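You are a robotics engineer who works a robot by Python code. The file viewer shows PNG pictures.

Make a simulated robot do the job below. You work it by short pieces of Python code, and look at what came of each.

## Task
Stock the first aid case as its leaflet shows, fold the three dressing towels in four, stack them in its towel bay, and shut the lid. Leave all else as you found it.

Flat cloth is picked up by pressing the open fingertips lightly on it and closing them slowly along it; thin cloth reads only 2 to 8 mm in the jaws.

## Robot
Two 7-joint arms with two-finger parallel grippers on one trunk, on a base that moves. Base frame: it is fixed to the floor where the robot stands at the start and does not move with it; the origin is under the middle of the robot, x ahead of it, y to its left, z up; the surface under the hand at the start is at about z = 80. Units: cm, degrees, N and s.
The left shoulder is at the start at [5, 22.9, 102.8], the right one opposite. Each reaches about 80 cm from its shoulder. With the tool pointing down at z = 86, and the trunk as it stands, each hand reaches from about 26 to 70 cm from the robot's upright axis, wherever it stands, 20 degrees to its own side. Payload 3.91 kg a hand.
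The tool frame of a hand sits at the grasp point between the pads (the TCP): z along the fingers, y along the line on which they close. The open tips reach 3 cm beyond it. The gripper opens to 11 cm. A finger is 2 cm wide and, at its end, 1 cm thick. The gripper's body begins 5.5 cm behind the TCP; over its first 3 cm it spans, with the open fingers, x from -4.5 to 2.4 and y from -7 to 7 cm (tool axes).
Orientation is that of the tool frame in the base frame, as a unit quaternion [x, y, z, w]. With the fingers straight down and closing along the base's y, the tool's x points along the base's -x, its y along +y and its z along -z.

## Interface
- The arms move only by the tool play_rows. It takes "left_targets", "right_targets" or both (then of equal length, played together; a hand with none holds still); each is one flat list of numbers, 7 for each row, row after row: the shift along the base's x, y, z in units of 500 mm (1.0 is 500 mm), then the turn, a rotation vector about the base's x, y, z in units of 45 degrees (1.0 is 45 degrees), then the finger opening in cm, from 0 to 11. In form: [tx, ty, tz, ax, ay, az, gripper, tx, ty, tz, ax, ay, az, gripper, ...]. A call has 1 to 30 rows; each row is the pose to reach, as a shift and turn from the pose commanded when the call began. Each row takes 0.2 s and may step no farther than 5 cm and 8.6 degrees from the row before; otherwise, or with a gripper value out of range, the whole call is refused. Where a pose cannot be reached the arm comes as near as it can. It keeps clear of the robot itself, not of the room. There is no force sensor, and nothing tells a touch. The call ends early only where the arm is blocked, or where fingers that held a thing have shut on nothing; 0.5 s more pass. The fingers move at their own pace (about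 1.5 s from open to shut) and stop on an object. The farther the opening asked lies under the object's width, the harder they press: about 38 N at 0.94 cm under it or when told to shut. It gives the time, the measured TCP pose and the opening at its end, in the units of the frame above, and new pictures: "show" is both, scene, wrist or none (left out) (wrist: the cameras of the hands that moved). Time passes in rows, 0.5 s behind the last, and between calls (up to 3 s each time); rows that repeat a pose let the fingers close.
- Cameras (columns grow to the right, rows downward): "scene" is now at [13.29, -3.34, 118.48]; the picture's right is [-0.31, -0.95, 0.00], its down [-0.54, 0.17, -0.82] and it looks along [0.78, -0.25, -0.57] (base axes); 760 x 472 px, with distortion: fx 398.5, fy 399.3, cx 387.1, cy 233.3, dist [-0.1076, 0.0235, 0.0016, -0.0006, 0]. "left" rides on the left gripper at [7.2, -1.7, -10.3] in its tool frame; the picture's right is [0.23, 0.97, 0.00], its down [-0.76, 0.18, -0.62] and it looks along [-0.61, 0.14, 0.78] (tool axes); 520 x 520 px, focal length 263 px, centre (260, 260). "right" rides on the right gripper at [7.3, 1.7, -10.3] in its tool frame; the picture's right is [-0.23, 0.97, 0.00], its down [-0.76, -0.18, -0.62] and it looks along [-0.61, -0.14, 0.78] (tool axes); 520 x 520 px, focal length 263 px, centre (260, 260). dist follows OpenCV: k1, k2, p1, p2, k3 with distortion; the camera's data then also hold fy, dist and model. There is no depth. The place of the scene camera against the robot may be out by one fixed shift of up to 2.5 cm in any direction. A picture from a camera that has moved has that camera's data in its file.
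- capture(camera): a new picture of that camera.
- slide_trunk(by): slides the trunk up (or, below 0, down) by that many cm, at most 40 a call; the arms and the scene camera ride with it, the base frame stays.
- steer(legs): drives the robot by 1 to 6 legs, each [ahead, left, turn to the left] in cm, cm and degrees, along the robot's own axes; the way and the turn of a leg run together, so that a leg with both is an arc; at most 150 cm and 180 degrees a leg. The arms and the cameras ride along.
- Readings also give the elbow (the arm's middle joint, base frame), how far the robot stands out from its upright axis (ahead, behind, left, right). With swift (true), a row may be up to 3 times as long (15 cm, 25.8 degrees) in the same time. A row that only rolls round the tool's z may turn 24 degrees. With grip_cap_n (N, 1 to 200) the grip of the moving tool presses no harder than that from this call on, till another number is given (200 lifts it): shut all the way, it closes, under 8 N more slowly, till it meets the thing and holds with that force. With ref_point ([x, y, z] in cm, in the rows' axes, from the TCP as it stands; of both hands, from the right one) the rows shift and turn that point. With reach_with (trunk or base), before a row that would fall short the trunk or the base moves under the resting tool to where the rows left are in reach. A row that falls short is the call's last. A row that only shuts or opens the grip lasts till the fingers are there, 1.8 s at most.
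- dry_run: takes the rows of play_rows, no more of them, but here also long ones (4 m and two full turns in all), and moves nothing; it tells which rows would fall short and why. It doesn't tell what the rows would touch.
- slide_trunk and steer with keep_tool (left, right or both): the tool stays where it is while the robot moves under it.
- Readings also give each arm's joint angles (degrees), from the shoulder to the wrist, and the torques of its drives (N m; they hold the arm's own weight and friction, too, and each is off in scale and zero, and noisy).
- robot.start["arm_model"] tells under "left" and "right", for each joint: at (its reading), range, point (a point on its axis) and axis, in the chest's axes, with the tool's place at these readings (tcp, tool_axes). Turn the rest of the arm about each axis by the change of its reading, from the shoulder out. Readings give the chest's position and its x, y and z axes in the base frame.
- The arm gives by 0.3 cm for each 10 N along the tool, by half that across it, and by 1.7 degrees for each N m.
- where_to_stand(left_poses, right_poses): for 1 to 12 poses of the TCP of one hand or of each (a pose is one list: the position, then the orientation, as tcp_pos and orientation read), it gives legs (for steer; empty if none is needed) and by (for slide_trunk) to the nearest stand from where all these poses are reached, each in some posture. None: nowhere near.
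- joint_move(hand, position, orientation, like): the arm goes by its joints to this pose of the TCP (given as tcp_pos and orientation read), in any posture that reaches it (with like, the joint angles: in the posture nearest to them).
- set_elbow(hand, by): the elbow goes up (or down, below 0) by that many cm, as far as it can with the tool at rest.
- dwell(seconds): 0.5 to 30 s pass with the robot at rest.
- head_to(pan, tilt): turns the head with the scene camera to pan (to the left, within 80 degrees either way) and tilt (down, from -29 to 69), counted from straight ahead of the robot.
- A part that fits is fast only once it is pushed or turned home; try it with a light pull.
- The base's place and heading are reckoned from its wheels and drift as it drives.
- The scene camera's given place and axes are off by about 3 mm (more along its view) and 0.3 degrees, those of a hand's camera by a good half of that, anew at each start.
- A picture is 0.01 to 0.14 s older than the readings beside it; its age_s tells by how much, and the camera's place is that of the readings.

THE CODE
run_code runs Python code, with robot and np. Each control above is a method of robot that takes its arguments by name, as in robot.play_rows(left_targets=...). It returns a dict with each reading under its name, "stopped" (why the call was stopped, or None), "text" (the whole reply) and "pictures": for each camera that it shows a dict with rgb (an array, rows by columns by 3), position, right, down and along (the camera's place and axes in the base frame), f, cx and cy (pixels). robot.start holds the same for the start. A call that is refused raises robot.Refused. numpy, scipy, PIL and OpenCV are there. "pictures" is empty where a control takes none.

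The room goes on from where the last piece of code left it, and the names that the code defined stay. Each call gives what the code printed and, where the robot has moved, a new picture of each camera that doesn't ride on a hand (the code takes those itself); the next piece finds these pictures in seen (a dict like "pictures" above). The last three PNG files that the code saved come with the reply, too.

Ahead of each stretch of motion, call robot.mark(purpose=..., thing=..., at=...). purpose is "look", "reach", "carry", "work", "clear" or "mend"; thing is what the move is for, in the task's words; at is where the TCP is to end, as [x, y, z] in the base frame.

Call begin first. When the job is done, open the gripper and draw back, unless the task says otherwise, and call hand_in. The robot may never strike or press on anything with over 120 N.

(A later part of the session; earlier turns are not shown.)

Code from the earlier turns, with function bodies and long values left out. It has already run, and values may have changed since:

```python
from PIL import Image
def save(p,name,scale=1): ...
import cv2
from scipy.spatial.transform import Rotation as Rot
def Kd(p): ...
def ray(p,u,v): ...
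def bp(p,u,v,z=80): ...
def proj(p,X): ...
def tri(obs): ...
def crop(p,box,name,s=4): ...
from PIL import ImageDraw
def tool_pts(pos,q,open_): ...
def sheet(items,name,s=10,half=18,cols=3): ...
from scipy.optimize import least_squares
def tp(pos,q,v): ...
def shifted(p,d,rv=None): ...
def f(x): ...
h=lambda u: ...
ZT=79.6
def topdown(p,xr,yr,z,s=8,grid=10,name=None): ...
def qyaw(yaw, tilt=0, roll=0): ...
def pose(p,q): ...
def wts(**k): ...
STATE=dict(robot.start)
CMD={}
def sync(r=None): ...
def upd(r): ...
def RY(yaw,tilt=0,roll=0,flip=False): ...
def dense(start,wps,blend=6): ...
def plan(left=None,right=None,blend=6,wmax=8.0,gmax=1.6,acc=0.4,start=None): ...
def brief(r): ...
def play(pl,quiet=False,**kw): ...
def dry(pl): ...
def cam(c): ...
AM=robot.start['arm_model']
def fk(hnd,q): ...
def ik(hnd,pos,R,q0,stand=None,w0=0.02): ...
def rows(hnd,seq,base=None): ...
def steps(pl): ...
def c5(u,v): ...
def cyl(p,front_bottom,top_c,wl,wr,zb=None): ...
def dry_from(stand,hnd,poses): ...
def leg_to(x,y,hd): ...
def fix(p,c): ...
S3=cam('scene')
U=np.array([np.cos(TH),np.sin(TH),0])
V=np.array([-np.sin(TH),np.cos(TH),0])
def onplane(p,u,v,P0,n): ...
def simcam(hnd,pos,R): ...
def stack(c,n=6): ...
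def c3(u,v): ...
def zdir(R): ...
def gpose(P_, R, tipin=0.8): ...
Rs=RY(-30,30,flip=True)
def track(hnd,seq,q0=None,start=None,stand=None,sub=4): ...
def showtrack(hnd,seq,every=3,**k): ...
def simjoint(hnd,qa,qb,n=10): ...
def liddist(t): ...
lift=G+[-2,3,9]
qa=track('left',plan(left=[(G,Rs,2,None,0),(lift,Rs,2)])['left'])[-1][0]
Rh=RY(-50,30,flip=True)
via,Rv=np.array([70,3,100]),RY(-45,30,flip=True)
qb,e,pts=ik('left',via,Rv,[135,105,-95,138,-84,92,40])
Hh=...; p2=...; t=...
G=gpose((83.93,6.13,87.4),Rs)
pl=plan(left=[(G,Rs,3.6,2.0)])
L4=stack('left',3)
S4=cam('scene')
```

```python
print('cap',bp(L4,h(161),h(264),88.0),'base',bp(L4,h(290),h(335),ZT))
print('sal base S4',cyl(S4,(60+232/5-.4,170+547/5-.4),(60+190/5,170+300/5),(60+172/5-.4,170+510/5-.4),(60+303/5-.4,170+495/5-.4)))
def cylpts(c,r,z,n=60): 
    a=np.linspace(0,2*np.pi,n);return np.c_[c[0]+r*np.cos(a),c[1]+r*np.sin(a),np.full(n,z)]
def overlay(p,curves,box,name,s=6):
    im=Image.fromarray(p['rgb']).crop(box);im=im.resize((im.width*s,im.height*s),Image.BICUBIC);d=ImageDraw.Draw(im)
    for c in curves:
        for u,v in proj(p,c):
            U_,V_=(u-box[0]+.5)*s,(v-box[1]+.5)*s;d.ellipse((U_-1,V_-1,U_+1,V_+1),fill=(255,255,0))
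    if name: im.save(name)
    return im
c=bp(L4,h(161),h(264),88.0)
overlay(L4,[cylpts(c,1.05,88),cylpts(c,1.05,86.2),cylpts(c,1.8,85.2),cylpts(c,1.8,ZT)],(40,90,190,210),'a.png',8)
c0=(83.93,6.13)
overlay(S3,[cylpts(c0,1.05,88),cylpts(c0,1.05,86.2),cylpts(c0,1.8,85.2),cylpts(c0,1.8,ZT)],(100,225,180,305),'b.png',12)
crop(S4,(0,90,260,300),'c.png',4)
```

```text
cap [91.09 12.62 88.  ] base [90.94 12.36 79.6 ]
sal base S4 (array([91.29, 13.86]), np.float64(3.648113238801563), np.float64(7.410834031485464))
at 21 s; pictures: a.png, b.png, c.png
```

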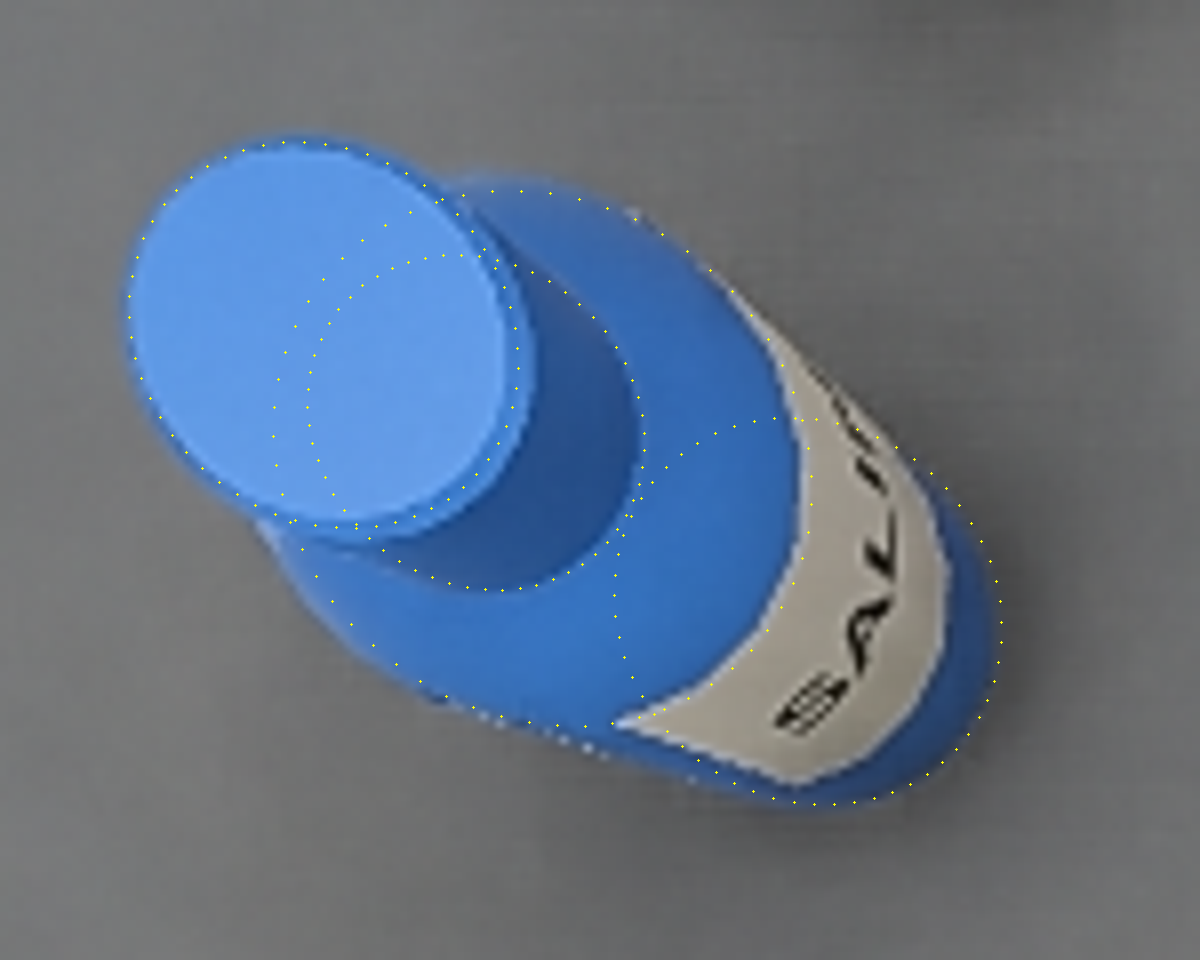

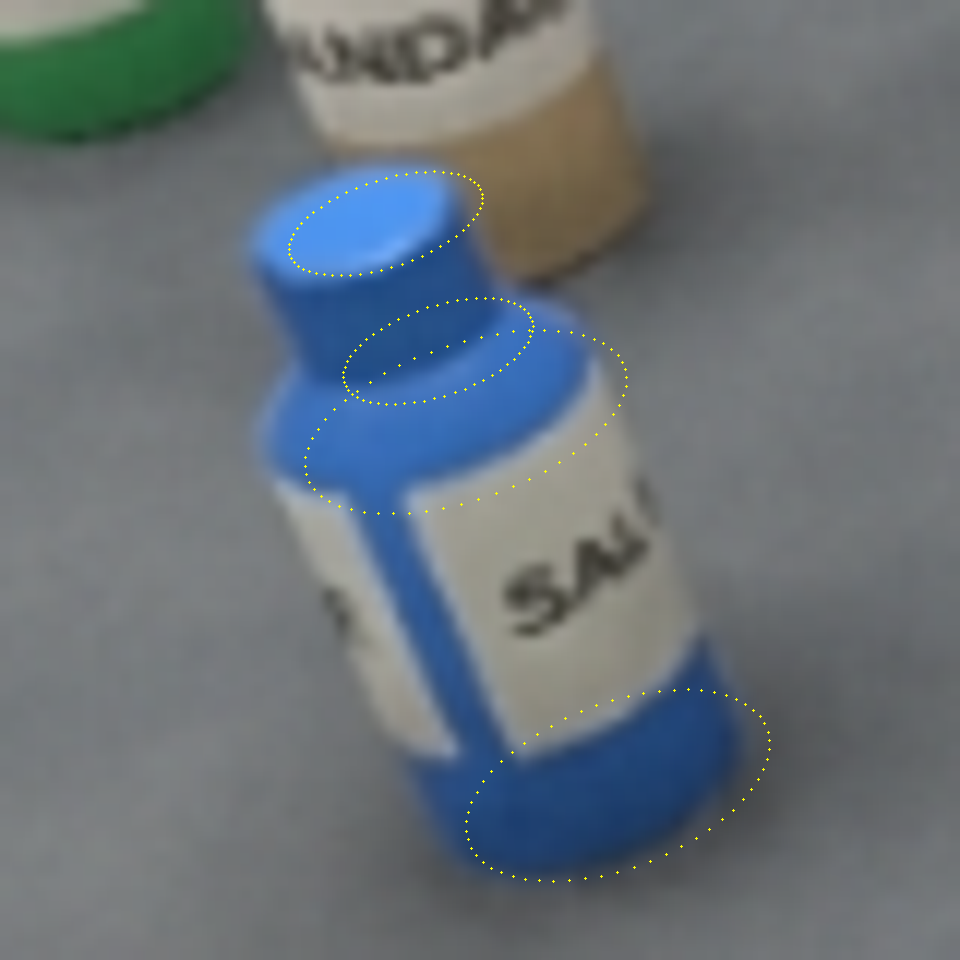

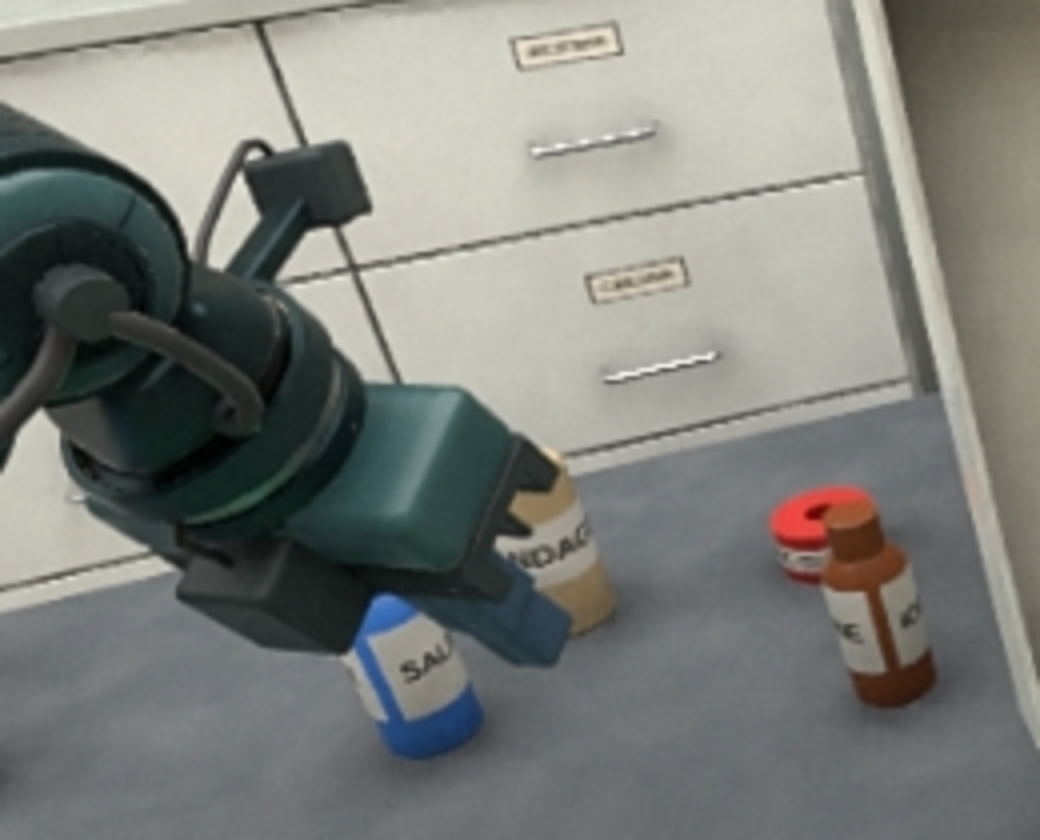

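```python
Rs=RY(-20,30,flip=True)
G=gpose((91.09,12.62,87.4),Rs)
robot.mark(purpose="mend", thing="saline bottle", at=list(G+[0,0,4.5]))
c=CMD['left']
pl=plan(left=[(c[0]+[0.5,0.5,5],c[1],2.5,3),(G+[0,0,4.5],Rs,5.2,3)],blend=3,gmax=1.3)
play(pl)
L5=stack('left',3);save(L5,'l.png',2)
def fitcircle(p,c,r,z,span=0.35,n=72,free_r=True,show=None,keep=0.7,chan=None,sign=0,mask=None):
    img=cv2.GaussianBlur(p['rgb'].astype(np.float32),(0,0),0.6);c=np.array(c[:2],float)
    for it in range(3):
        a=np.linspace(0,2*np.pi,n,endpoint=False);rr=np.linspace(r-span,r+span,41)
        P_=np.stack([c[0]+np.outer(np.cos(a),rr),c[1]+np.outer(np.sin(a),rr),np.full((n,41),z)],-1)
        uv=proj(p,P_.reshape(-1,3)).reshape(n,41,2).astype(np.float32)
        prof=cv2.remap(img,uv[...,0],uv[...,1],cv2.INTER_CUBIC)
        if chan is None: g=np.linalg.norm(prof[:,4:]-prof[:,:-4],axis=2)
        else:
            s_=prof@np.array(chan,np.float32);g=s_[:,4:]-s_[:,:-4];g=np.abs(g) if sign==0 else g*sign
        k=g.argmax(1)+2;st_=g.max(1);E=P_[np.arange(n),k,:2]
        ok=st_>0.3*np.percentile(st_,75)
        if mask is not None: ok&=mask(np.degrees(a))
        f=lambda x:np.linalg.norm(E[ok]-x[:2],axis=1)-(x[2] if free_r else r)
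        s=least_squares(f,[*c,r],loss='cauchy',f_scale=.03);c=s.x[:2]
        if free_r:r=s.x[2]
        span=max(span*.7,.18)
    inl=int((np.abs(s.fun)<.06).sum())
    return c,r,inl
def view(p,c,z,circles,half=3.5,s=80):
    im=topdown(p,(c[0]-half,c[0]+half),(c[1]-half,c[1]+half),z,s=s,grid=1);d=ImageDraw.Draw(im)
    for cc,r in circles:
        for x,y,_ in cylpts(cc,r,0,48):
            U_,V_=(c[1]+half-y)*s,(c[0]+half-x)*s;d.ellipse((U_-1.2,V_-1.2,U_+1.2,V_+1.2),fill=(255,0,255))
    return im
c,r,n=fitcircle(L5,(91.09,12.62),1.03,88.0,chan=(1,1,1),sign=-1);print(c,r,n)
view(L5,c,88,[(c,r)]).save('a.png')
```

```text
rows 6
t=22.2 stopped=None
 left: [90.14, 12.99, 93.8] err [ 0.08 -0.01 -0.01] rot 0.5 open 5.2 J [-26.2, 66.6, 63.0, 102.5, -116.8, 98.4, 16.4] elb [61.62, 30.8, 92.79]
 right: [25.33, -48.7, 104.55] err [ 0.02 -0.02 -0.01] rot 0.2 open 10.99 J [-22.7, 137.5, 38.8, 102.7, -46.5, 86.2, -142.9] elb [-3.5, -39.91, 124.13]
 base [19.82, -0.9, -51.2] chest [20.28, -0.92, 102.8]
[91.14 12.71] 1.0161674657641504 71
at 22 s; pictures: scene, l.png, a.png
```

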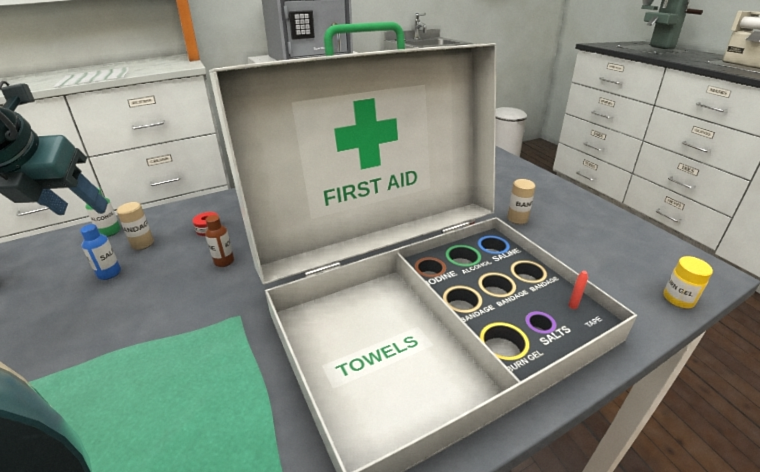

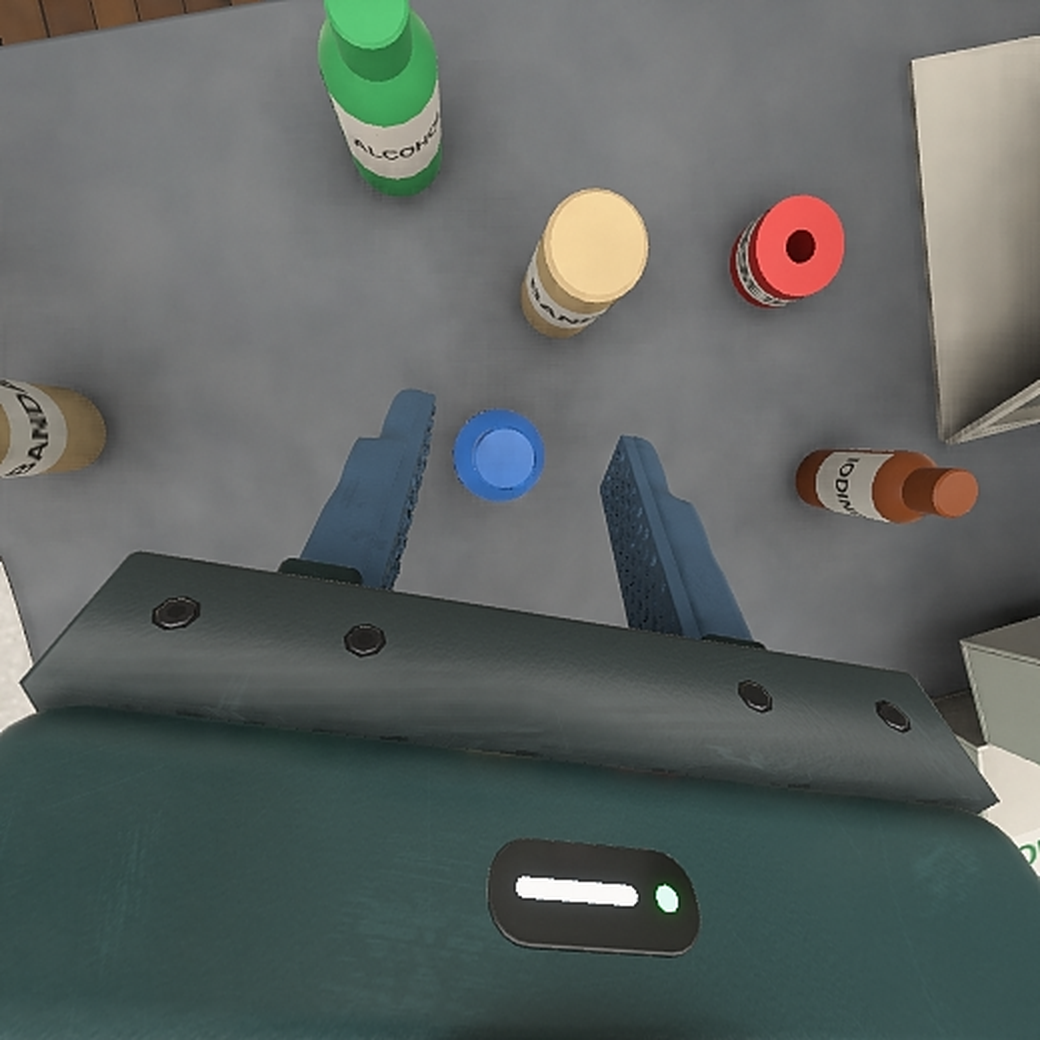

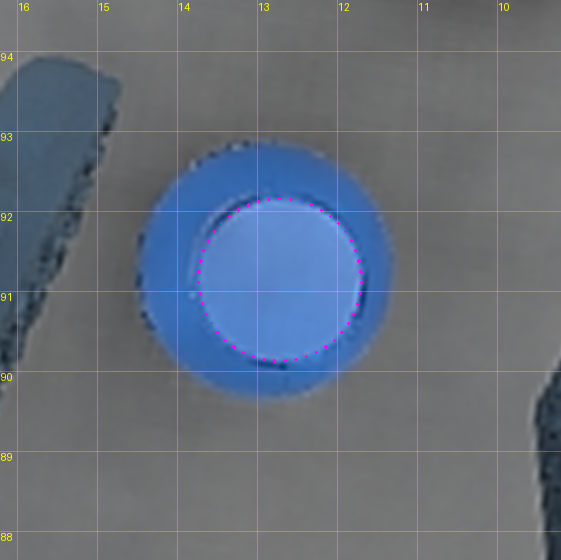

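```python
G=gpose((91.14,12.71,87.45),Rs)
robot.mark(purpose="reach", thing="saline bottle", at=list(G))
play(plan(left=[(G,Rs,5.2,2.0)]))
L6=cam('left');save(L6,'a.png',2)
c,r,n=fitcircle(L6,(91.14,12.71),1.02,88.0,chan=(1,1,1),sign=-1);print(c,r,n)
if n>40 and np.linalg.norm(c-[91.14,12.71])<.3:
    play({'left':[(G,Rs,0)]})
    L7=stack('left',3);save(L7,'l.png',2)
    c,r,n=fitcircle(L7,c,1.02,88.0,chan=(1,1,1),sign=-1);print(c,r,n)
```

```text
rows 4
t=23.3 stopped=None
 left: [90.11, 12.97, 89.3] err [ 0.   -0.12 -0.06] rot 0.4 open 5.2 J [-29.1, 62.2, 60.0, 104.1, -119.4, 92.5, 16.8] elb [59.91, 31.41, 91.0]
 right: [25.34, -48.71, 104.55] err [ 0.03 -0.03 -0.01] rot 0.2 open 10.99 J [-22.7, 137.5, 38.8, 102.7, -46.5, 86.2, -142.9] elb [-3.5, -39.91, 124.13]
 base [19.82, -0.9, -51.2] chest [20.29, -0.92, 102.8]
[91.13 12.68] 1.018810973314994 68
rows 1
t=25.1 stopped=None
 left: [90.07, 12.97, 89.69] err [-0.04 -0.12  0.33] rot 0.3 open 2.16 J [-29.1, 62.4, 60.3, 104.2, -119.4, 92.7, 16.8] elb [60.0, 31.39, 91.1]
 right: [25.27, -48.71, 104.54] err [-0.04 -0.03 -0.02] rot 0.0 open 10.99 J [-22.7, 137.5, 38.8, 102.8, -46.6, 86.2, -142.9] elb [-3.5, -39.91, 124.13]
 base [19.82, -0.9, -51.2] chest [20.22, -0.92, 102.81]
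[91.24 12.5 ] 1.0168475453487114 67
at 25 s; pictures: scene, a.png, l.png
```

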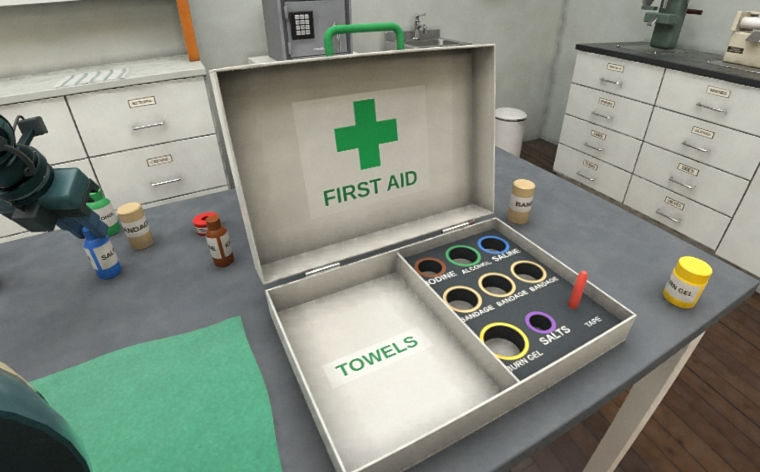

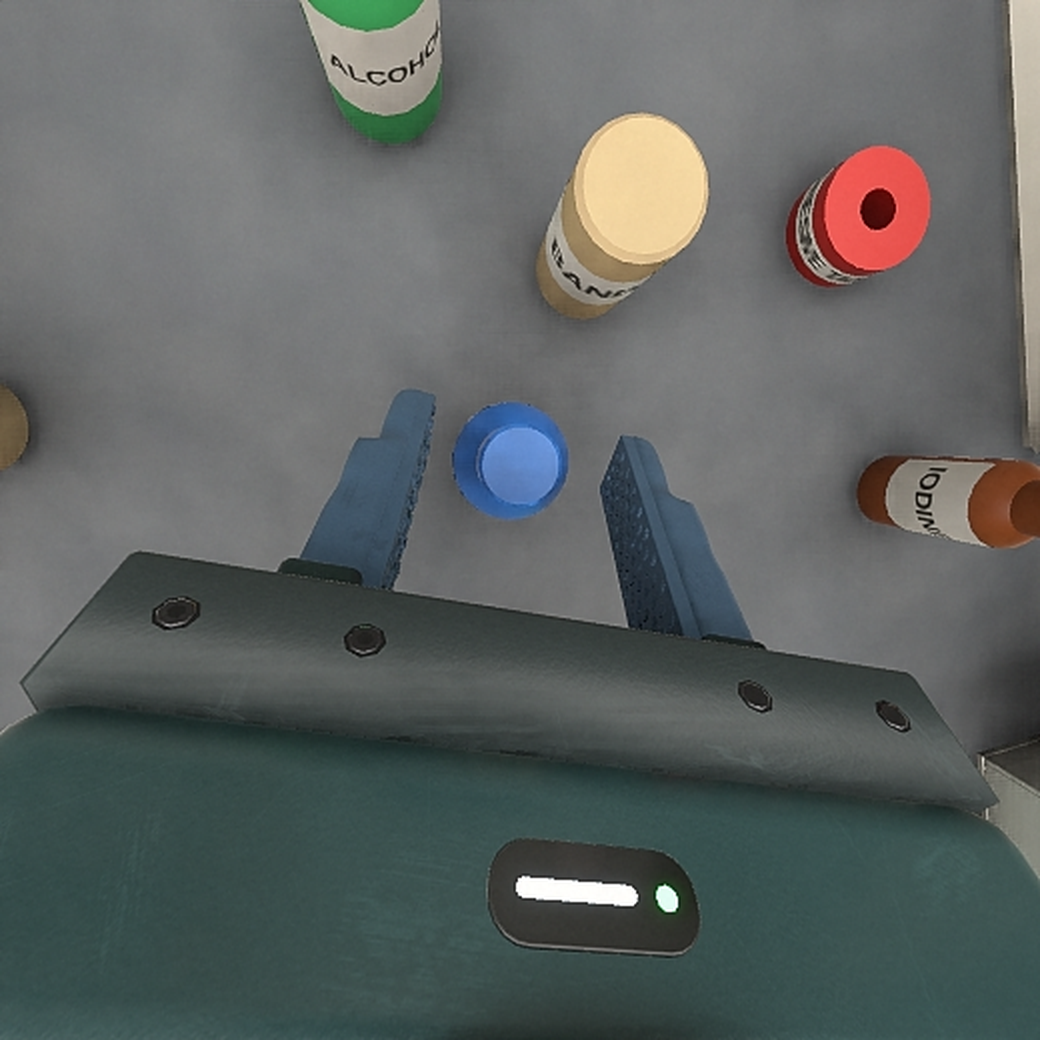

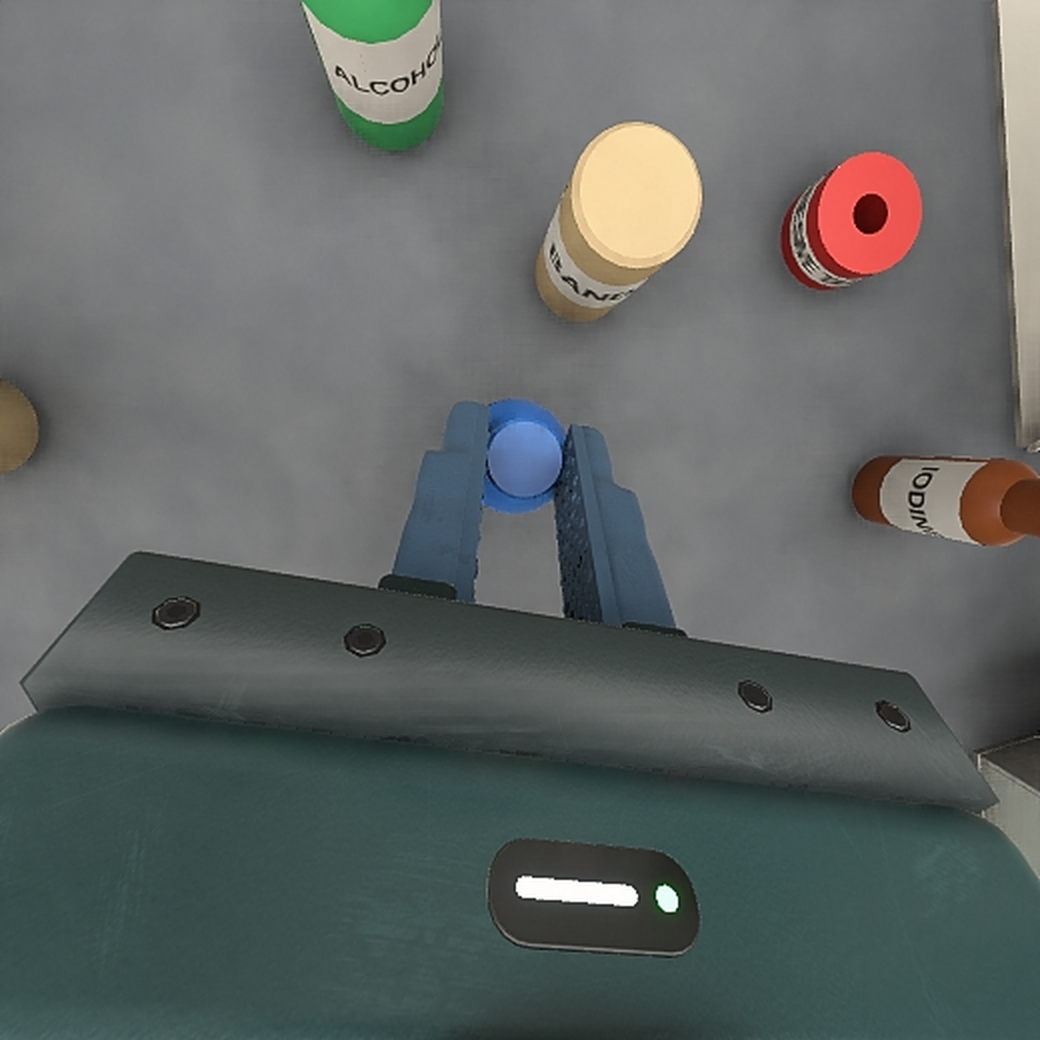

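```python
HELD={'Rpick':Rot.from_quat(STATE['left_orientation']),'ppick':np.array(STATE['left_tcp_pos'])}
robot.mark(purpose="carry", thing="saline bottle", at=list(gpose((70.3,-44.2,88.2),Rh)))
lift=np.array([83,13,98.5]);Rl=RY(-30,30,flip=True)
play(plan(left=[(G+[0,0,6],Rs,0,3),(lift,Rl,0)],blend=4))
via,Rv=np.array([70,4,99]),RY(-45,30,flip=True)
qb,e,pts=ik('left',via,Rv,[132,105,-92,138,-84,92,40]);print(qb.round(),e,pts[3])
simjoint('left',STATE['left_joint angles'],qb)
L8=stack('left',3);save(L8,'l.png',2);S8=stack('scene',3);crop(S8,(0,90,200,260),'a.png',5)
```

```text
rows 5
t=26.6 stopped=None
 left: [83.01, 12.95, 98.5] err [ 0.01 -0.05  0.  ] rot 0.2 open 2.14 J [-34.1, 65.0, 79.9, 114.0, -105.5, 108.2, 14.5] elb [60.0, 32.32, 93.33]
 right: [25.36, -48.71, 104.55] err [ 0.05 -0.03 -0.01] rot 0.1 open 10.99 J [-22.7, 137.5, 38.8, 102.8, -46.6, 86.2, -142.9] elb [-3.5, -39.91, 124.13]
 base [19.82, -0.9, -51.2] chest [20.3, -0.92, 102.83]
[131. 112. -88. 138. -86. 103.  31.] 6.140589364379088e-06 [59.24 33.75 96.57]
0.0 [83.  13.1 98.5] dir [ 0.43 -0.25 -0.87] elb [60. 32. 93.]
0.1 [82.   6.2 99.9] dir [ 0.41 -0.33 -0.85] elb [63. 30. 94.]
0.2 [ 80.2   1.2 102.1] dir [ 0.42 -0.37 -0.83] elb [66. 28. 96.]
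0.3 [ 78.2  -1.8 104.2] dir [ 0.44 -0.37 -0.82] elb [67. 26. 99.]
0.4 [ 76.5  -2.9 105.8] dir [ 0.48 -0.35 -0.81] elb [ 67.  26. 101.]
0.5 [ 75.3  -2.4 106.6] dir [ 0.52 -0.31 -0.8 ] elb [ 67.  27. 104.]
0.6 [ 74.5  -0.8 106.7] dir [ 0.54 -0.26 -0.8 ] elb [ 65.  29. 105.]
0.7 [ 73.9   1.4 105.9] dir [ 0.54 -0.23 -0.81] elb [ 64.  31. 105.]
0.8 [ 73.2   3.4 104.2] dir [ 0.51 -0.23 -0.83] elb [ 62.  33. 103.]
0.9 [ 72.1   4.5 101.7] dir [ 0.45 -0.27 -0.85] elb [ 60.  34. 100.]
1.0 [70.5  4.  99. ] dir [ 0.35 -0.35 -0.87] elb [60. 34. 97.]
at 27 s; pictures: scene, l.png, a.png
```

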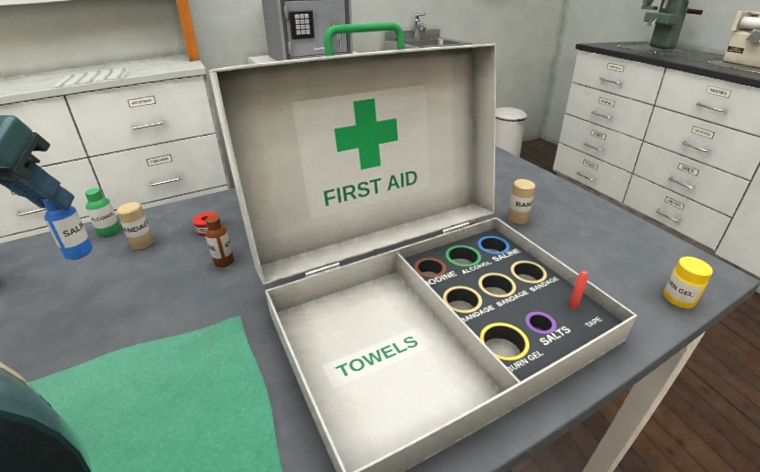

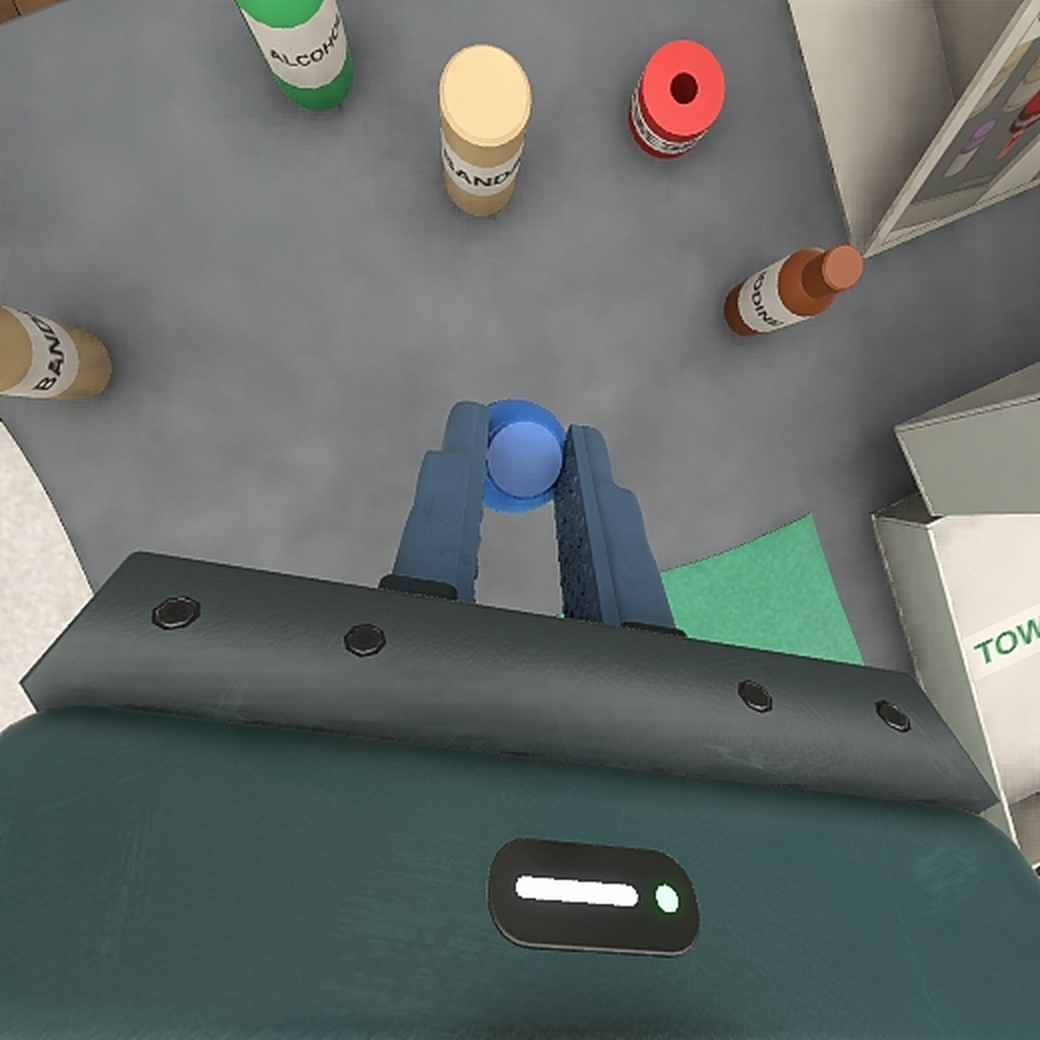

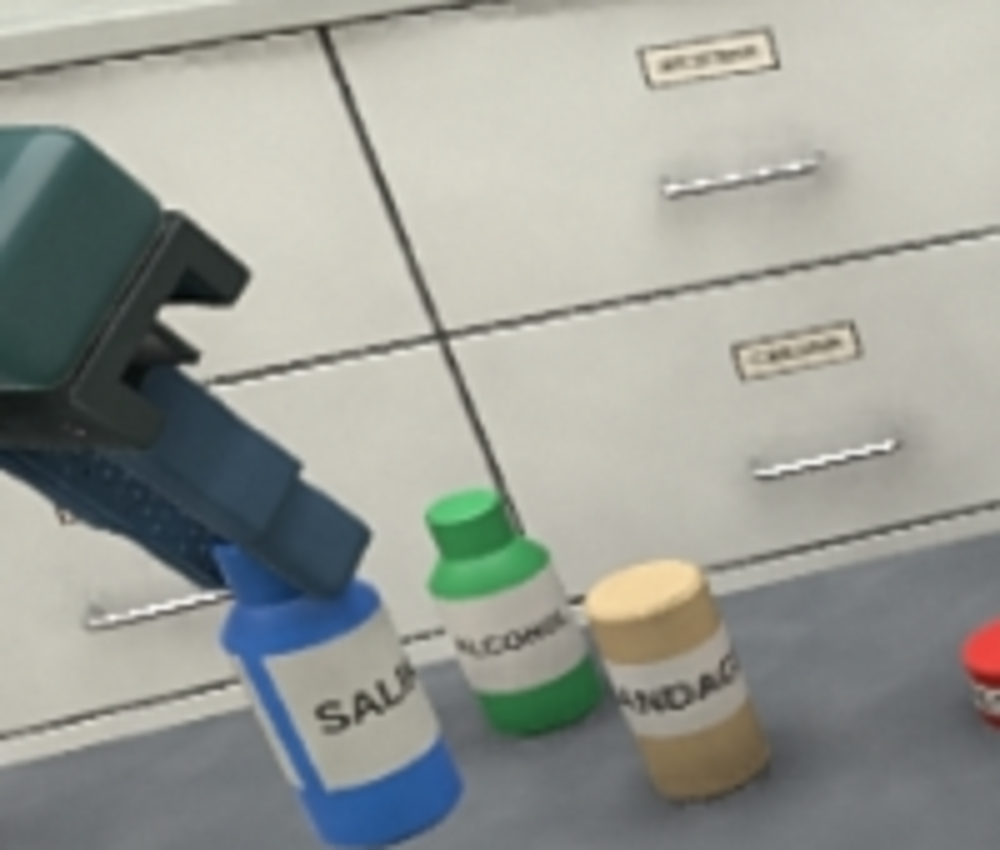

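```python
via,Rv=np.array([71,7,99]),RY(-43,30,flip=True)
qb,e,pts=ik('left',via,Rv,[132,110,-90,138,-84,100,32]);print(qb.round(),e,pts[3])
r=robot.joint_move(hand='left',position=[float(a) for a in via],orientation=[float(a) for a in Rv.as_quat()],like=[float(a) for a in qb]);upd(r)
CMD['left']=[via.astype(float),Rv,0];brief(r)
# in-hand: cap top centre in tool frame
capT=HELD['Rpick'].inv().apply(np.array([91.24,12.5,88.0])-HELD['ppick']);print(capT)
Rh=RY(-48,30,flip=True)
def hover_for(hole,ztop,R,capT): return np.array([hole[0],hole[1],ztop])-R.apply(capT)
Hv=hover_for((70.3,-44.2),94.5,Rh,capT)+np.array([-2.6,2.9,0])
p2=plan(left=[((64,-9,99),Rh,0),((62.5,-24,98),Rh,0),(Hv,Rh,0)],blend=10)
t=showtrack('left',p2['left']);print(liddist(t));print(dry(p2))
```

```text
[132. 116. -86. 136. -87. 106.  26.] 4.441304605269332e-06 [57.56 34.49 94.96]
Traceback (most recent call last):
  File "code29", line 4, in <module>
    r=robot.joint_move(hand='left',position=[float(a) for a in via],orientation=[float(a) for a in Rv.as_quat()],like=[float(a) for a in qb]);upd(r)
Refused: it found no way there; nothing moved
at 27 s; pictures: scene
```

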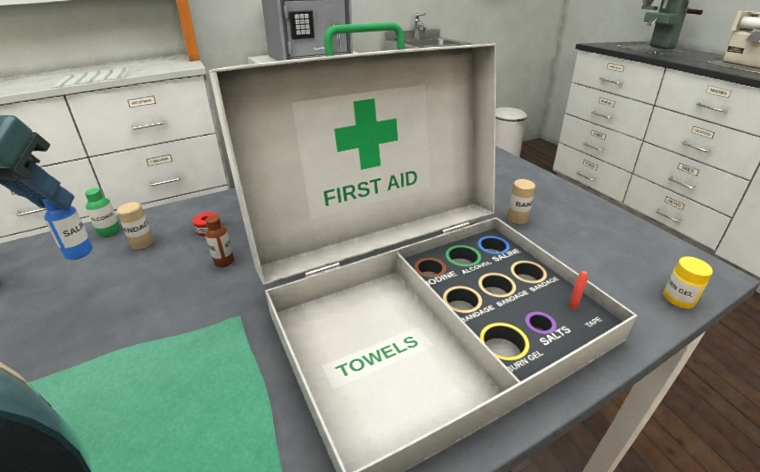

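```python
for via,az,like in[((74,13,100),-35,[115,115,-75,130,-87,104,22]),((72,8,100),-42,[100,108,-60,135,-87,100,28])]:
    qb,e,pts=ik('left',via,RY(az,30,flip=True),like);print(qb.round(),e,pts[3])
    simjoint('left',STATE['left_joint angles'],qb,5)
# plain paths: which shoulder branch results?
for name,w in dict(a=[((74,-2,95),RY(-30,30,flip=True),0),((66,-12,95),RY(-40,30,flip=True),0),((63,-24,97),Rh,0),((67,-41,96),Rh,0)],
   b=[((72,0,95),RY(-5,30,flip=True),0),((68,-12,95),RY(-15,30,flip=True),0),((65,-24,97),RY(-30,30,flip=True),0),((67,-41,96),Rh,0)]).items():
    p2=plan(left=w,blend=8);print(name);t=showtrack('left',p2['left'],every=2)
```

```text
[118. 122. -73. 128. -88. 103.  20.] 3.2750321333242874e-06 [53.7  37.08 96.45]
0.0 [83.  13.1 98.5] dir [ 0.43 -0.25 -0.87] elb [60. 32. 93.]
0.2 [ 81.1   2.1 103.1] dir [ 0.44 -0.34 -0.83] elb [66. 28. 97.]
0.4 [ 78.4  -0.8 107.7] dir [ 0.52 -0.3  -0.8 ] elb [ 67.  27. 103.]
0.6 [ 77.2   3.  109.6] dir [ 0.6  -0.19 -0.78] elb [ 63.  31. 107.]
0.8 [ 76.3   9.8 107.2] dir [ 0.57 -0.14 -0.81] elb [ 58.  35. 105.]
1.0 [ 74.5  13.  100. ] dir [ 0.41 -0.29 -0.87] elb [54. 37. 96.]
[104. 119. -66. 133. -82.  94.  23.] 9.61999781732038e-06 [ 54.29  37.43 100.4 ]
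0.0 [83.  13.1 98.5] dir [ 0.43 -0.25 -0.87] elb [60. 32. 93.]
0.2 [ 80.7   1.5 102.4] dir [ 0.42 -0.37 -0.83] elb [65. 28. 97.]
0.4 [ 77.3  -2.8 105.9] dir [ 0.47 -0.35 -0.81] elb [ 67.  27. 102.]
0.6 [ 75.5  -0.9 107.1] dir [ 0.52 -0.27 -0.81] elb [ 64.  30. 107.]
0.8 [ 74.5   4.4 105.2] dir [ 0.5  -0.23 -0.83] elb [ 60.  34. 106.]
1.0 [ 72.5   8.  100. ] dir [ 0.37 -0.33 -0.87] elb [ 55.  37. 100.]
a
0 tcp [82. 11. 98.] q [ -34.   65.   78.  117. -105.  107.   19.] elb [60. 32. 93.] err 0.01
2 tcp [78.  4. 96.] q [ -35.   70.   70.  129. -104.  103.   36.] elb [62. 32. 95.] err 0.0
4 tcp [73. -3. 95.] q [ -37.   82.   62.  136. -103.   96.   56.] elb [ 65.  30. 100.] err 0.0
6 tcp [ 68. -10.  95.] q [-39.  99.  59. 139. -99.  86.  70.] elb [ 68.  25. 107.] err 0.0
8 tcp [ 65. -18.  96.] q [-44. 119.  61. 133. -95.  77.  76.] elb [ 69.  16. 114.] err 0.0
10 tcp [ 64. -27.  97.] q [-50. 134.  64. 118. -93.  70.  73.] elb [ 69.   8. 117.] err 0.0
12 tcp [ 66. -35.  96.] q [-62. 146.  72.  99. -95.  72.  67.] elb [ 69.   1. 115.] err 0.0
14 tcp [ 67. -41.  96.] q [-62. 146.  68.  94. -95.  60.  63.] elb [ 69.   1. 115.] err 4.06
b
0 tcp [82. 11. 98.] q [ -34.   65.   78.  119. -106.  108.   22.] elb [60. 32. 93.] err 0.01
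2 tcp [77.  5. 96.] q [ -36.   71.   71.  133. -108.  109.   53.] elb [62. 32. 96.] err 0.0
4 tcp [72. -2. 95.] q [ -39.   89.   61.  139. -104.  106.   87.] elb [ 66.  28. 103.] err 0.0
6 tcp [ 69. -10.  95.] q [-43. 109.  60. 136. -99.  95.  98.] elb [ 69.  21. 111.] err 0.0
8 tcp [ 66. -18.  96.] q [-48. 125.  63. 127. -96.  87.  97.] elb [ 70.  13. 115.] err 0.0
10 tcp [ 66. -27.  97.] q [-54. 138.  66. 114. -95.  80.  88.] elb [ 69.   6. 117.] err 0.0
12 tcp [ 66. -35.  96.] q [-65. 147.  75.  97. -98.  77.  73.] elb [ 69.  -0. 114.] err 0.0
14 tcp [ 67. -41.  96.] q [-65. 147.  71.  92. -96.  63.  62.] elb [ 69.  -0. 114.] err 3.41
at 27 s; pictures: none, as the robot has not moved
```

```python
def jmove(hnd,pos,R,like):
    r=robot.joint_move(hand=hnd,position=[float(a) for a in pos],orientation=[float(a) for a in R.as_quat()],like=[float(a) for a in like]);upd(r)
    CMD[hnd]=[np.array(pos,float),R,CMD[hnd][2]]
    if r['stopped']: sync(r)
    brief(r);return r
for via,az,like in[((74,13,100),-35,[118,122,-73,128,-88,103,20]),((72,8,100),-42,[104,119,-66,133,-82,94,23])]:
    try:
        jmove('left',via,RY(az,30,flip=True),like);break
    except robot.Refused as e: print(via,e)
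```

```text
(74, 13, 100) it found no way there; nothing moved
(72, 8, 100) it found no way there; nothing moved
at 27 s; pictures: scene
```

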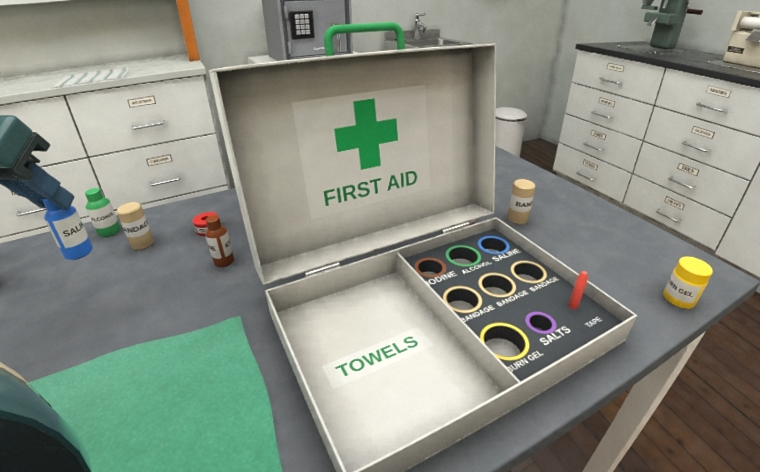

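```python
def selfmotion(hnd,q,sgn,n=400,step=1.0):
    x,y,hd,z=(*STATE['chest position'][:2],STATE['robot x, y, heading'][2],STATE['chest position'][2]);Rb=Rot.from_euler('z',hd,degrees=True)
    q=np.array(q,float);p0,M0,_,_=fk(hnd,q);rg=np.array(AM[hnd]['range']);out=[];prev=None
    for i in range(n):
        p,M,pts,axs=fk(hnd,q);J=np.vstack([np.cross(axs,p-pts).T,20*axs.T])
        nv=np.linalg.svd(J)[2][-1]
        if prev is None:
            dz=fk(hnd,q+nv*.1)[2][3][2]-pts[3][2];nv=nv*np.sign(dz)*sgn
        elif nv@prev<0: nv=-nv
        prev=nv;e=np.r_[p0-p,20*Rot.from_matrix(M0@M.T).as_rotvec()]
        out.append((q.copy(),Rb.apply(pts[3])+[x,y,z]))
        q=q+nv*step+np.degrees(np.linalg.pinv(J)@e)
        if (q<rg[:,0]).any() or (q>rg[:,1]).any():break
    return out
p2=plan(left=[((74,0,97),RY(-40,30,flip=True),0,2),((66,-12,97),RY(-45,30,flip=True),0,2)],blend=8)
t=track('left',p2['left'])
for i in(-1,2,5,7,9):
    q=STATE['left_joint angles'] if i<0 else t[i][0]
    print('pose',p2['left'][i][0] if i>=0 else 'now')
    for sgn in(-1,1):
        o=selfmotion('left',q,sgn,n=150,step=2)
        print('  ',sgn,[(int(a[0]),int(a[1]),int(b[2])) for a,b in o[::12]])
```

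```text
pose now
   -1 [(-34, 65, 93)]
   1 [(-34, 65, 93), (-52, 65, 96)]
pose [80.37  9.21 98.06]
   -1 [(-33, 65, 93)]
   1 [(-33, 65, 93), (-52, 66, 96)]
pose [77.12  4.51 97.54]
   -1 [(-33, 68, 94), (-15, 65, 91)]
   1 [(-33, 68, 94), (-52, 70, 97)]
pose [74.97  1.36 97.27]
   -1 [(-34, 72, 96), (-16, 69, 93)]
   1 [(-34, 72, 96), (-52, 73, 98)]
pose [72.82 -1.8  97.09]
   -1 [(-34, 77, 98), (-16, 75, 96), (0, 70, 93)]
   1 [(-34, 77, 98), (-52, 78, 100)]
at 27 s; pictures: none, as the robot has not moved
```

```python
def sim_elbow(hnd,q,by):
    o=selfmotion(hnd,q,np.sign(by),n=400,step=1);z0=o[0][1][2]
    for a,b in o:
        if (b[2]-z0-by)*np.sign(by)>=0: return a,b
    return o[-1]
for A,azA,by in[((72,-1,95),-48,-6),((70,-2,95),-55,-6),((72,0,95),-60,-5)]:
    RA=RY(azA,30,flip=True)
    pA=plan(left=[(A,RA,0)]);tA=track('left',pA['left']);q=tA[-1][0]
    q2,eb=sim_elbow('left',q,by);print('A',A,q.round(),tA[-1][1][3].round(),'->',q2.round(),eb.round())
    pB=plan(left=[((65,-10,97),RY(-52,30,flip=True),0),((63,-24,97),Rh,0),((67,-41,96),Rh,0)],start={'left':[np.array(A,float),RA,0]},blend=8)
    t=showtrack('left',pB['left'],q0=q2,every=2);print(liddist(t))
```

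```text
A (72, -1, 95) [-35.  71.  65. 137. -97.  96.  32.] [62. 31. 96.] -> [  -3.   62.   43.  137. -103.  112.   30.] [64. 27. 90.]
0 tcp [71. -3. 95.] q [  -1.   66.   39.  138. -101.  109.   35.] elb [65. 27. 91.] err 0.0
2 tcp [66. -9. 97.] q [  4. 102.  18. 140. -89.  76.  54.] elb [ 66.  27. 110.] err 0.0
4 tcp [ 64. -18.  97.] q [-18. 130.  33. 133. -85.  57.  69.] elb [ 64.  18. 122.] err 0.0
6 tcp [ 64. -27.  97.] q [-32. 146.  40. 118. -82.  52.  72.] elb [ 64.   8. 124.] err 0.0
8 tcp [ 66. -35.  96.] q [-61. 146.  70.  99. -95.  71.  67.] elb [ 68.   1. 115.] err 0.0
10 tcp [ 67. -41.  96.] q [-61. 146.  67.  94. -94.  59.  63.] elb [ 68.   1. 115.] err 4.1
[18.9 18.7 18.8 19.  19.2 19.  18.7 16.2 12.2 11.6 11.3]
A (70, -2, 95) [-34.  72.  65. 139. -93.  95.  29.] [62. 31. 96.] -> [ -2.  62.  42. 139. -99. 111.  27.] [64. 26. 90.]
0 tcp [69. -4. 95.] q [  0.  67.  37. 140. -98. 108.  33.] elb [65. 26. 92.] err 0.0
2 tcp [ 65. -11.  97.] q [  1. 109.  19. 140. -88.  70.  57.] elb [ 65.  26. 113.] err 0.0
4 tcp [ 64. -19.  97.] q [-20. 133.  33. 131. -85.  55.  69.] elb [ 64.  16. 123.] err 0.0
6 tcp [ 64. -27.  97.] q [-32. 147.  40. 117. -81.  51.  71.] elb [ 63.   7. 125.] err 0.0
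8 tcp [ 66. -35.  96.] q [-60. 147.  69.  98. -94.  69.  67.] elb [ 68.   1. 116.] err 0.01
10 tcp [ 67. -41.  96.] q [-60. 147.  66.  94. -93.  59.  63.] elb [ 68.   1. 115.] err 3.91
[19.3 19.  19.  19.2 19.2 19.  18.8 16.4 12.5 11.9 11.6]
A (72, 0, 95) [-33.  67.  67. 134. -92.  97.  16.] [61. 32. 94.] -> [ -8.  60.  50. 134. -97. 110.  15.] [62. 27. 89.]
0 tcp [71. -2. 95.] q [ -6.  64.  46. 136. -97. 108.  22.] elb [63. 27. 90.] err 0.0
2 tcp [66. -9. 97.] q [ -1.  94.  26. 141. -91.  83.  51.] elb [ 66.  27. 106.] err 0.01
4 tcp [ 64. -17.  97.] q [-20. 127.  35. 133. -86.  60.  68.] elb [ 65.  18. 121.] err 0.0
6 tcp [ 64. -26.  97.] q [-33. 144.  42. 119. -84.  54.  72.] elb [ 64.   8. 124.] err 0.0
8 tcp [ 66. -35.  96.] q [-60. 146.  69.  99. -94.  70.  67.] elb [ 68.   1. 116.] err 0.0
10 tcp [ 67. -41.  96.] q [-60. 146.  65.  94. -93.  58.  63.] elb [ 68.   1. 116.] err 4.23
[19.5 18.8 18.7 19.  19.  18.7 18.4 16.4 12.5 11.9 11.6]
at 27 s; pictures: none, as the robot has not moved
```

```python
def sim_trunk(hnd,by,q=None):
    q=np.array(STATE[hnd+'_joint angles'] if q is None else q);x,y,z=STATE['chest position'];hd=STATE['robot x, y, heading'][2]
    for k in np.linspace(0,by,11)[1:]:
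        t=track(hnd,[tuple(CMD[hnd])],q0=q,stand=(x,y,hd,z+k));q=t[-1][0]
    return q,t[-1][1][3],(x,y,hd,z+by)
for by in(8,14,20):
    q,eb,stand=sim_trunk('left',by);print('by',by,q.round(),eb.round())
    for zz in(95,):
        pB=plan(left=[((66,-6,zz),RY(-50,30,flip=True),0),((63,-24,96),Rh,0),((67,-41,96),Rh,0)],blend=10)
        t=showtrack('left',pB['left'],q0=q,every=3,stand=stand);print(liddist(t))
```

```text
by 8 [ -37.   55.   72.  118. -112.   98.   12.] [56. 33. 97.]
0 tcp [82. 11. 98.] q [ -37.   54.   70.  122. -111.   97.   13.] elb [56. 33. 97.] err 0.01
3 tcp [73.  2. 96.] q [ -36.   58.   58.  140. -111.   94.   28.] elb [57. 33. 98.] err 0.0
6 tcp [66. -9. 95.] q [ -37.   91.   40.  144. -111.   75.   58.] elb [ 67.  27. 111.] err 0.67
9 tcp [ 64. -22.  96.] q [ -50.  130.   48.  130. -109.   60.   84.] elb [ 70.  11. 123.] err 0.0
12 tcp [ 66. -35.  96.] q [ -63.  146.   58.  104. -102.   57.   75.] elb [ 69.   1. 122.] err 0.95
14 tcp [ 67. -41.  96.] q [-63. 146.  57.  98. -99.  48.  69.] elb [ 69.   1. 122.] err 5.08
[26.4 24.3 22.4 21.1 20.1 18.4 18.  18.6 17.7 16.7 16.1 15.7 14.4 13.8 13.5]
by 14 [ -39.   49.   65.  119. -117.   89.    9.] [ 53.  34. 101.]
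0 tcp [82. 11. 98.] q [ -39.   48.   63.  122. -117.   89.   11.] elb [ 53.  34. 101.] err 0.01
3 tcp [73.  2. 96.] q [ -38.   50.   48.  139. -122.   87.   24.] elb [ 54.  33. 101.] err 0.0
6 tcp [66. -9. 95.] q [  -7.   75.   -1.  144. -129.   80.   54.] elb [ 65.  27. 108.] err 0.27
9 tcp [ 64. -22.  96.] q [  35.   43.  -36.  129. -143.  103.   52.] elb [66. 11. 98.] err 0.0
12 tcp [ 66. -35.  96.] q [  50.   24.  -45.  101. -149.   99.   47.] elb [65. -1. 99.] err 0.0
14 tcp [ 67. -41.  96.] q [  56.   17.  -47.   85. -150.   93.   43.] elb [ 63.  -6. 101.] err 0.01
[26.4 24.3 22.4 21.1 20.1 18.9 18.5 18.6 17.5 15.9 14.3 13.  12.3 12.2 12.5]
by 20 [ -39.   44.   57.  117. -123.   80.    7.] [ 51.  34. 106.]
0 tcp [82. 11. 98.] q [ -40.   43.   55.  120. -123.   80.    8.] elb [ 51.  34. 105.] err 0.01
3 tcp [73.  2. 96.] q [ -38.   43.   38.  136. -132.   80.   19.] elb [ 51.  33. 105.] err 0.0
6 tcp [66. -9. 95.] q [ -15.   48.    2.  140. -146.   86.   35.] elb [ 57.  27. 102.] err 0.0
9 tcp [ 64. -22.  96.] q [  18.   32.  -26.  126. -159.   99.   39.] elb [59. 12. 98.] err 0.0
12 tcp [ 66. -35.  96.] q [  36.   16.  -34.   99. -163.   95.   36.] elb [ 59.  -1. 100.] err 0.0
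14 tcp [ 67. -41.  96.] q [  45.   10.  -36.   82. -164.   89.   34.] elb [ 59.  -6. 102.] err 0.01
[26.4 24.3 22.4 21.1 20.1 19.3 18.8 18.8 18.9 18.4 17.6 16.9 16.4 16.4 16.6]
at 27 s; pictures: none, as the robot has not moved
```

```python
for via,az,like in[((64,-12,101),-50,[120,78,-92,138,-89,92,55]),((62,-8,104),-55,[110,85,-80,140,-85,92,50]),((80,8,99),-35,[100,88,-55,125,-100,105,25])]:
    qb,e,pts=ik('left',via,RY(az,30,flip=True),like);print(qb.round(),e,pts[3])
    simjoint('left',STATE['left_joint angles'],qb,8)
```

```text
[123.  75. -89. 136. -87.  93.  62.] 4.280296196674121e-06 [ 68.89  21.67 108.18]
0.0 [83.  13.1 98.5] dir [ 0.43 -0.25 -0.87] elb [60. 32. 93.]
0.1 [81.7  5.2 97.8] dir [ 0.37 -0.38 -0.85] elb [63. 29. 92.]
0.2 [79.2 -2.  98.7] dir [ 0.31 -0.47 -0.83] elb [66. 26. 92.]
0.4 [ 75.8  -7.6 100.2] dir [ 0.26 -0.52 -0.81] elb [68. 23. 94.]
0.5 [ 72.2 -11.3 101.5] dir [ 0.24 -0.53 -0.81] elb [70. 21. 97.]
0.6 [ 69.  -13.4 102.3] dir [ 0.24 -0.52 -0.82] elb [ 70.  20. 100.]
0.8 [ 66.6 -14.  102.3] dir [ 0.27 -0.48 -0.84] elb [ 71.  20. 103.]
0.9 [ 65.2 -13.4 101.8] dir [ 0.3  -0.43 -0.85] elb [ 70.  20. 106.]
1.0 [ 64.5 -12.  101. ] dir [ 0.32 -0.38 -0.87] elb [ 69.  22. 108.]
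[119.  80. -73. 138. -77.  99.  56.] 8.686541344283083e-06 [ 68.05  23.94 106.75]
0.0 [83.  13.1 98.5] dir [ 0.43 -0.25 -0.87] elb [60. 32. 93.]
0.1 [81.3  5.5 98.8] dir [ 0.37 -0.39 -0.85] elb [63. 29. 92.]
0.2 [ 78.5  -1.  100.4] dir [ 0.31 -0.48 -0.82] elb [66. 26. 93.]
0.4 [ 75.   -5.7 102.3] dir [ 0.27 -0.53 -0.81] elb [68. 24. 95.]
0.5 [ 71.4  -8.6 103.9] dir [ 0.25 -0.54 -0.81] elb [69. 22. 97.]
0.6 [ 68.2 -10.  104.8] dir [ 0.25 -0.52 -0.82] elb [ 70.  21. 100.]
0.8 [ 65.7 -10.1 105.1] dir [ 0.26 -0.49 -0.83] elb [ 70.  22. 103.]
0.9 [ 63.9  -9.3 104.8] dir [ 0.28 -0.45 -0.85] elb [ 69.  23. 105.]
1.0 [ 62.5  -8.  104. ] dir [ 0.29 -0.41 -0.87] elb [ 69.  24. 107.]
[101. 112. -71. 120. -91.  89.  23.] 1.7617056199469223e-05 [ 57.5   35.72 101.63]
0.0 [83.  13.1 98.5] dir [ 0.43 -0.25 -0.87] elb [60. 32. 93.]
0.1 [82.8  5.6 99.8] dir [ 0.41 -0.33 -0.85] elb [64. 29. 94.]
0.2 [ 81.8   0.3 101.8] dir [ 0.41 -0.36 -0.84] elb [66. 28. 97.]
0.4 [ 80.7  -2.5 103.6] dir [ 0.44 -0.35 -0.83] elb [ 67.  27. 100.]
0.5 [ 80.2  -2.9 104.9] dir [ 0.47 -0.32 -0.82] elb [ 67.  27. 103.]
0.6 [ 80.3  -1.2 105.4] dir [ 0.5  -0.27 -0.82] elb [ 65.  29. 106.]
0.8 [ 80.7   1.9 104.7] dir [ 0.51 -0.23 -0.83] elb [ 63.  31. 106.]
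0.9 [ 80.9   5.4 102.6] dir [ 0.48 -0.23 -0.85] elb [ 60.  34. 105.]
1.0 [80.5  8.  99. ] dir [ 0.41 -0.29 -0.87] elb [ 58.  36. 102.]
at 27 s; pictures: none, as the robot has not moved
```

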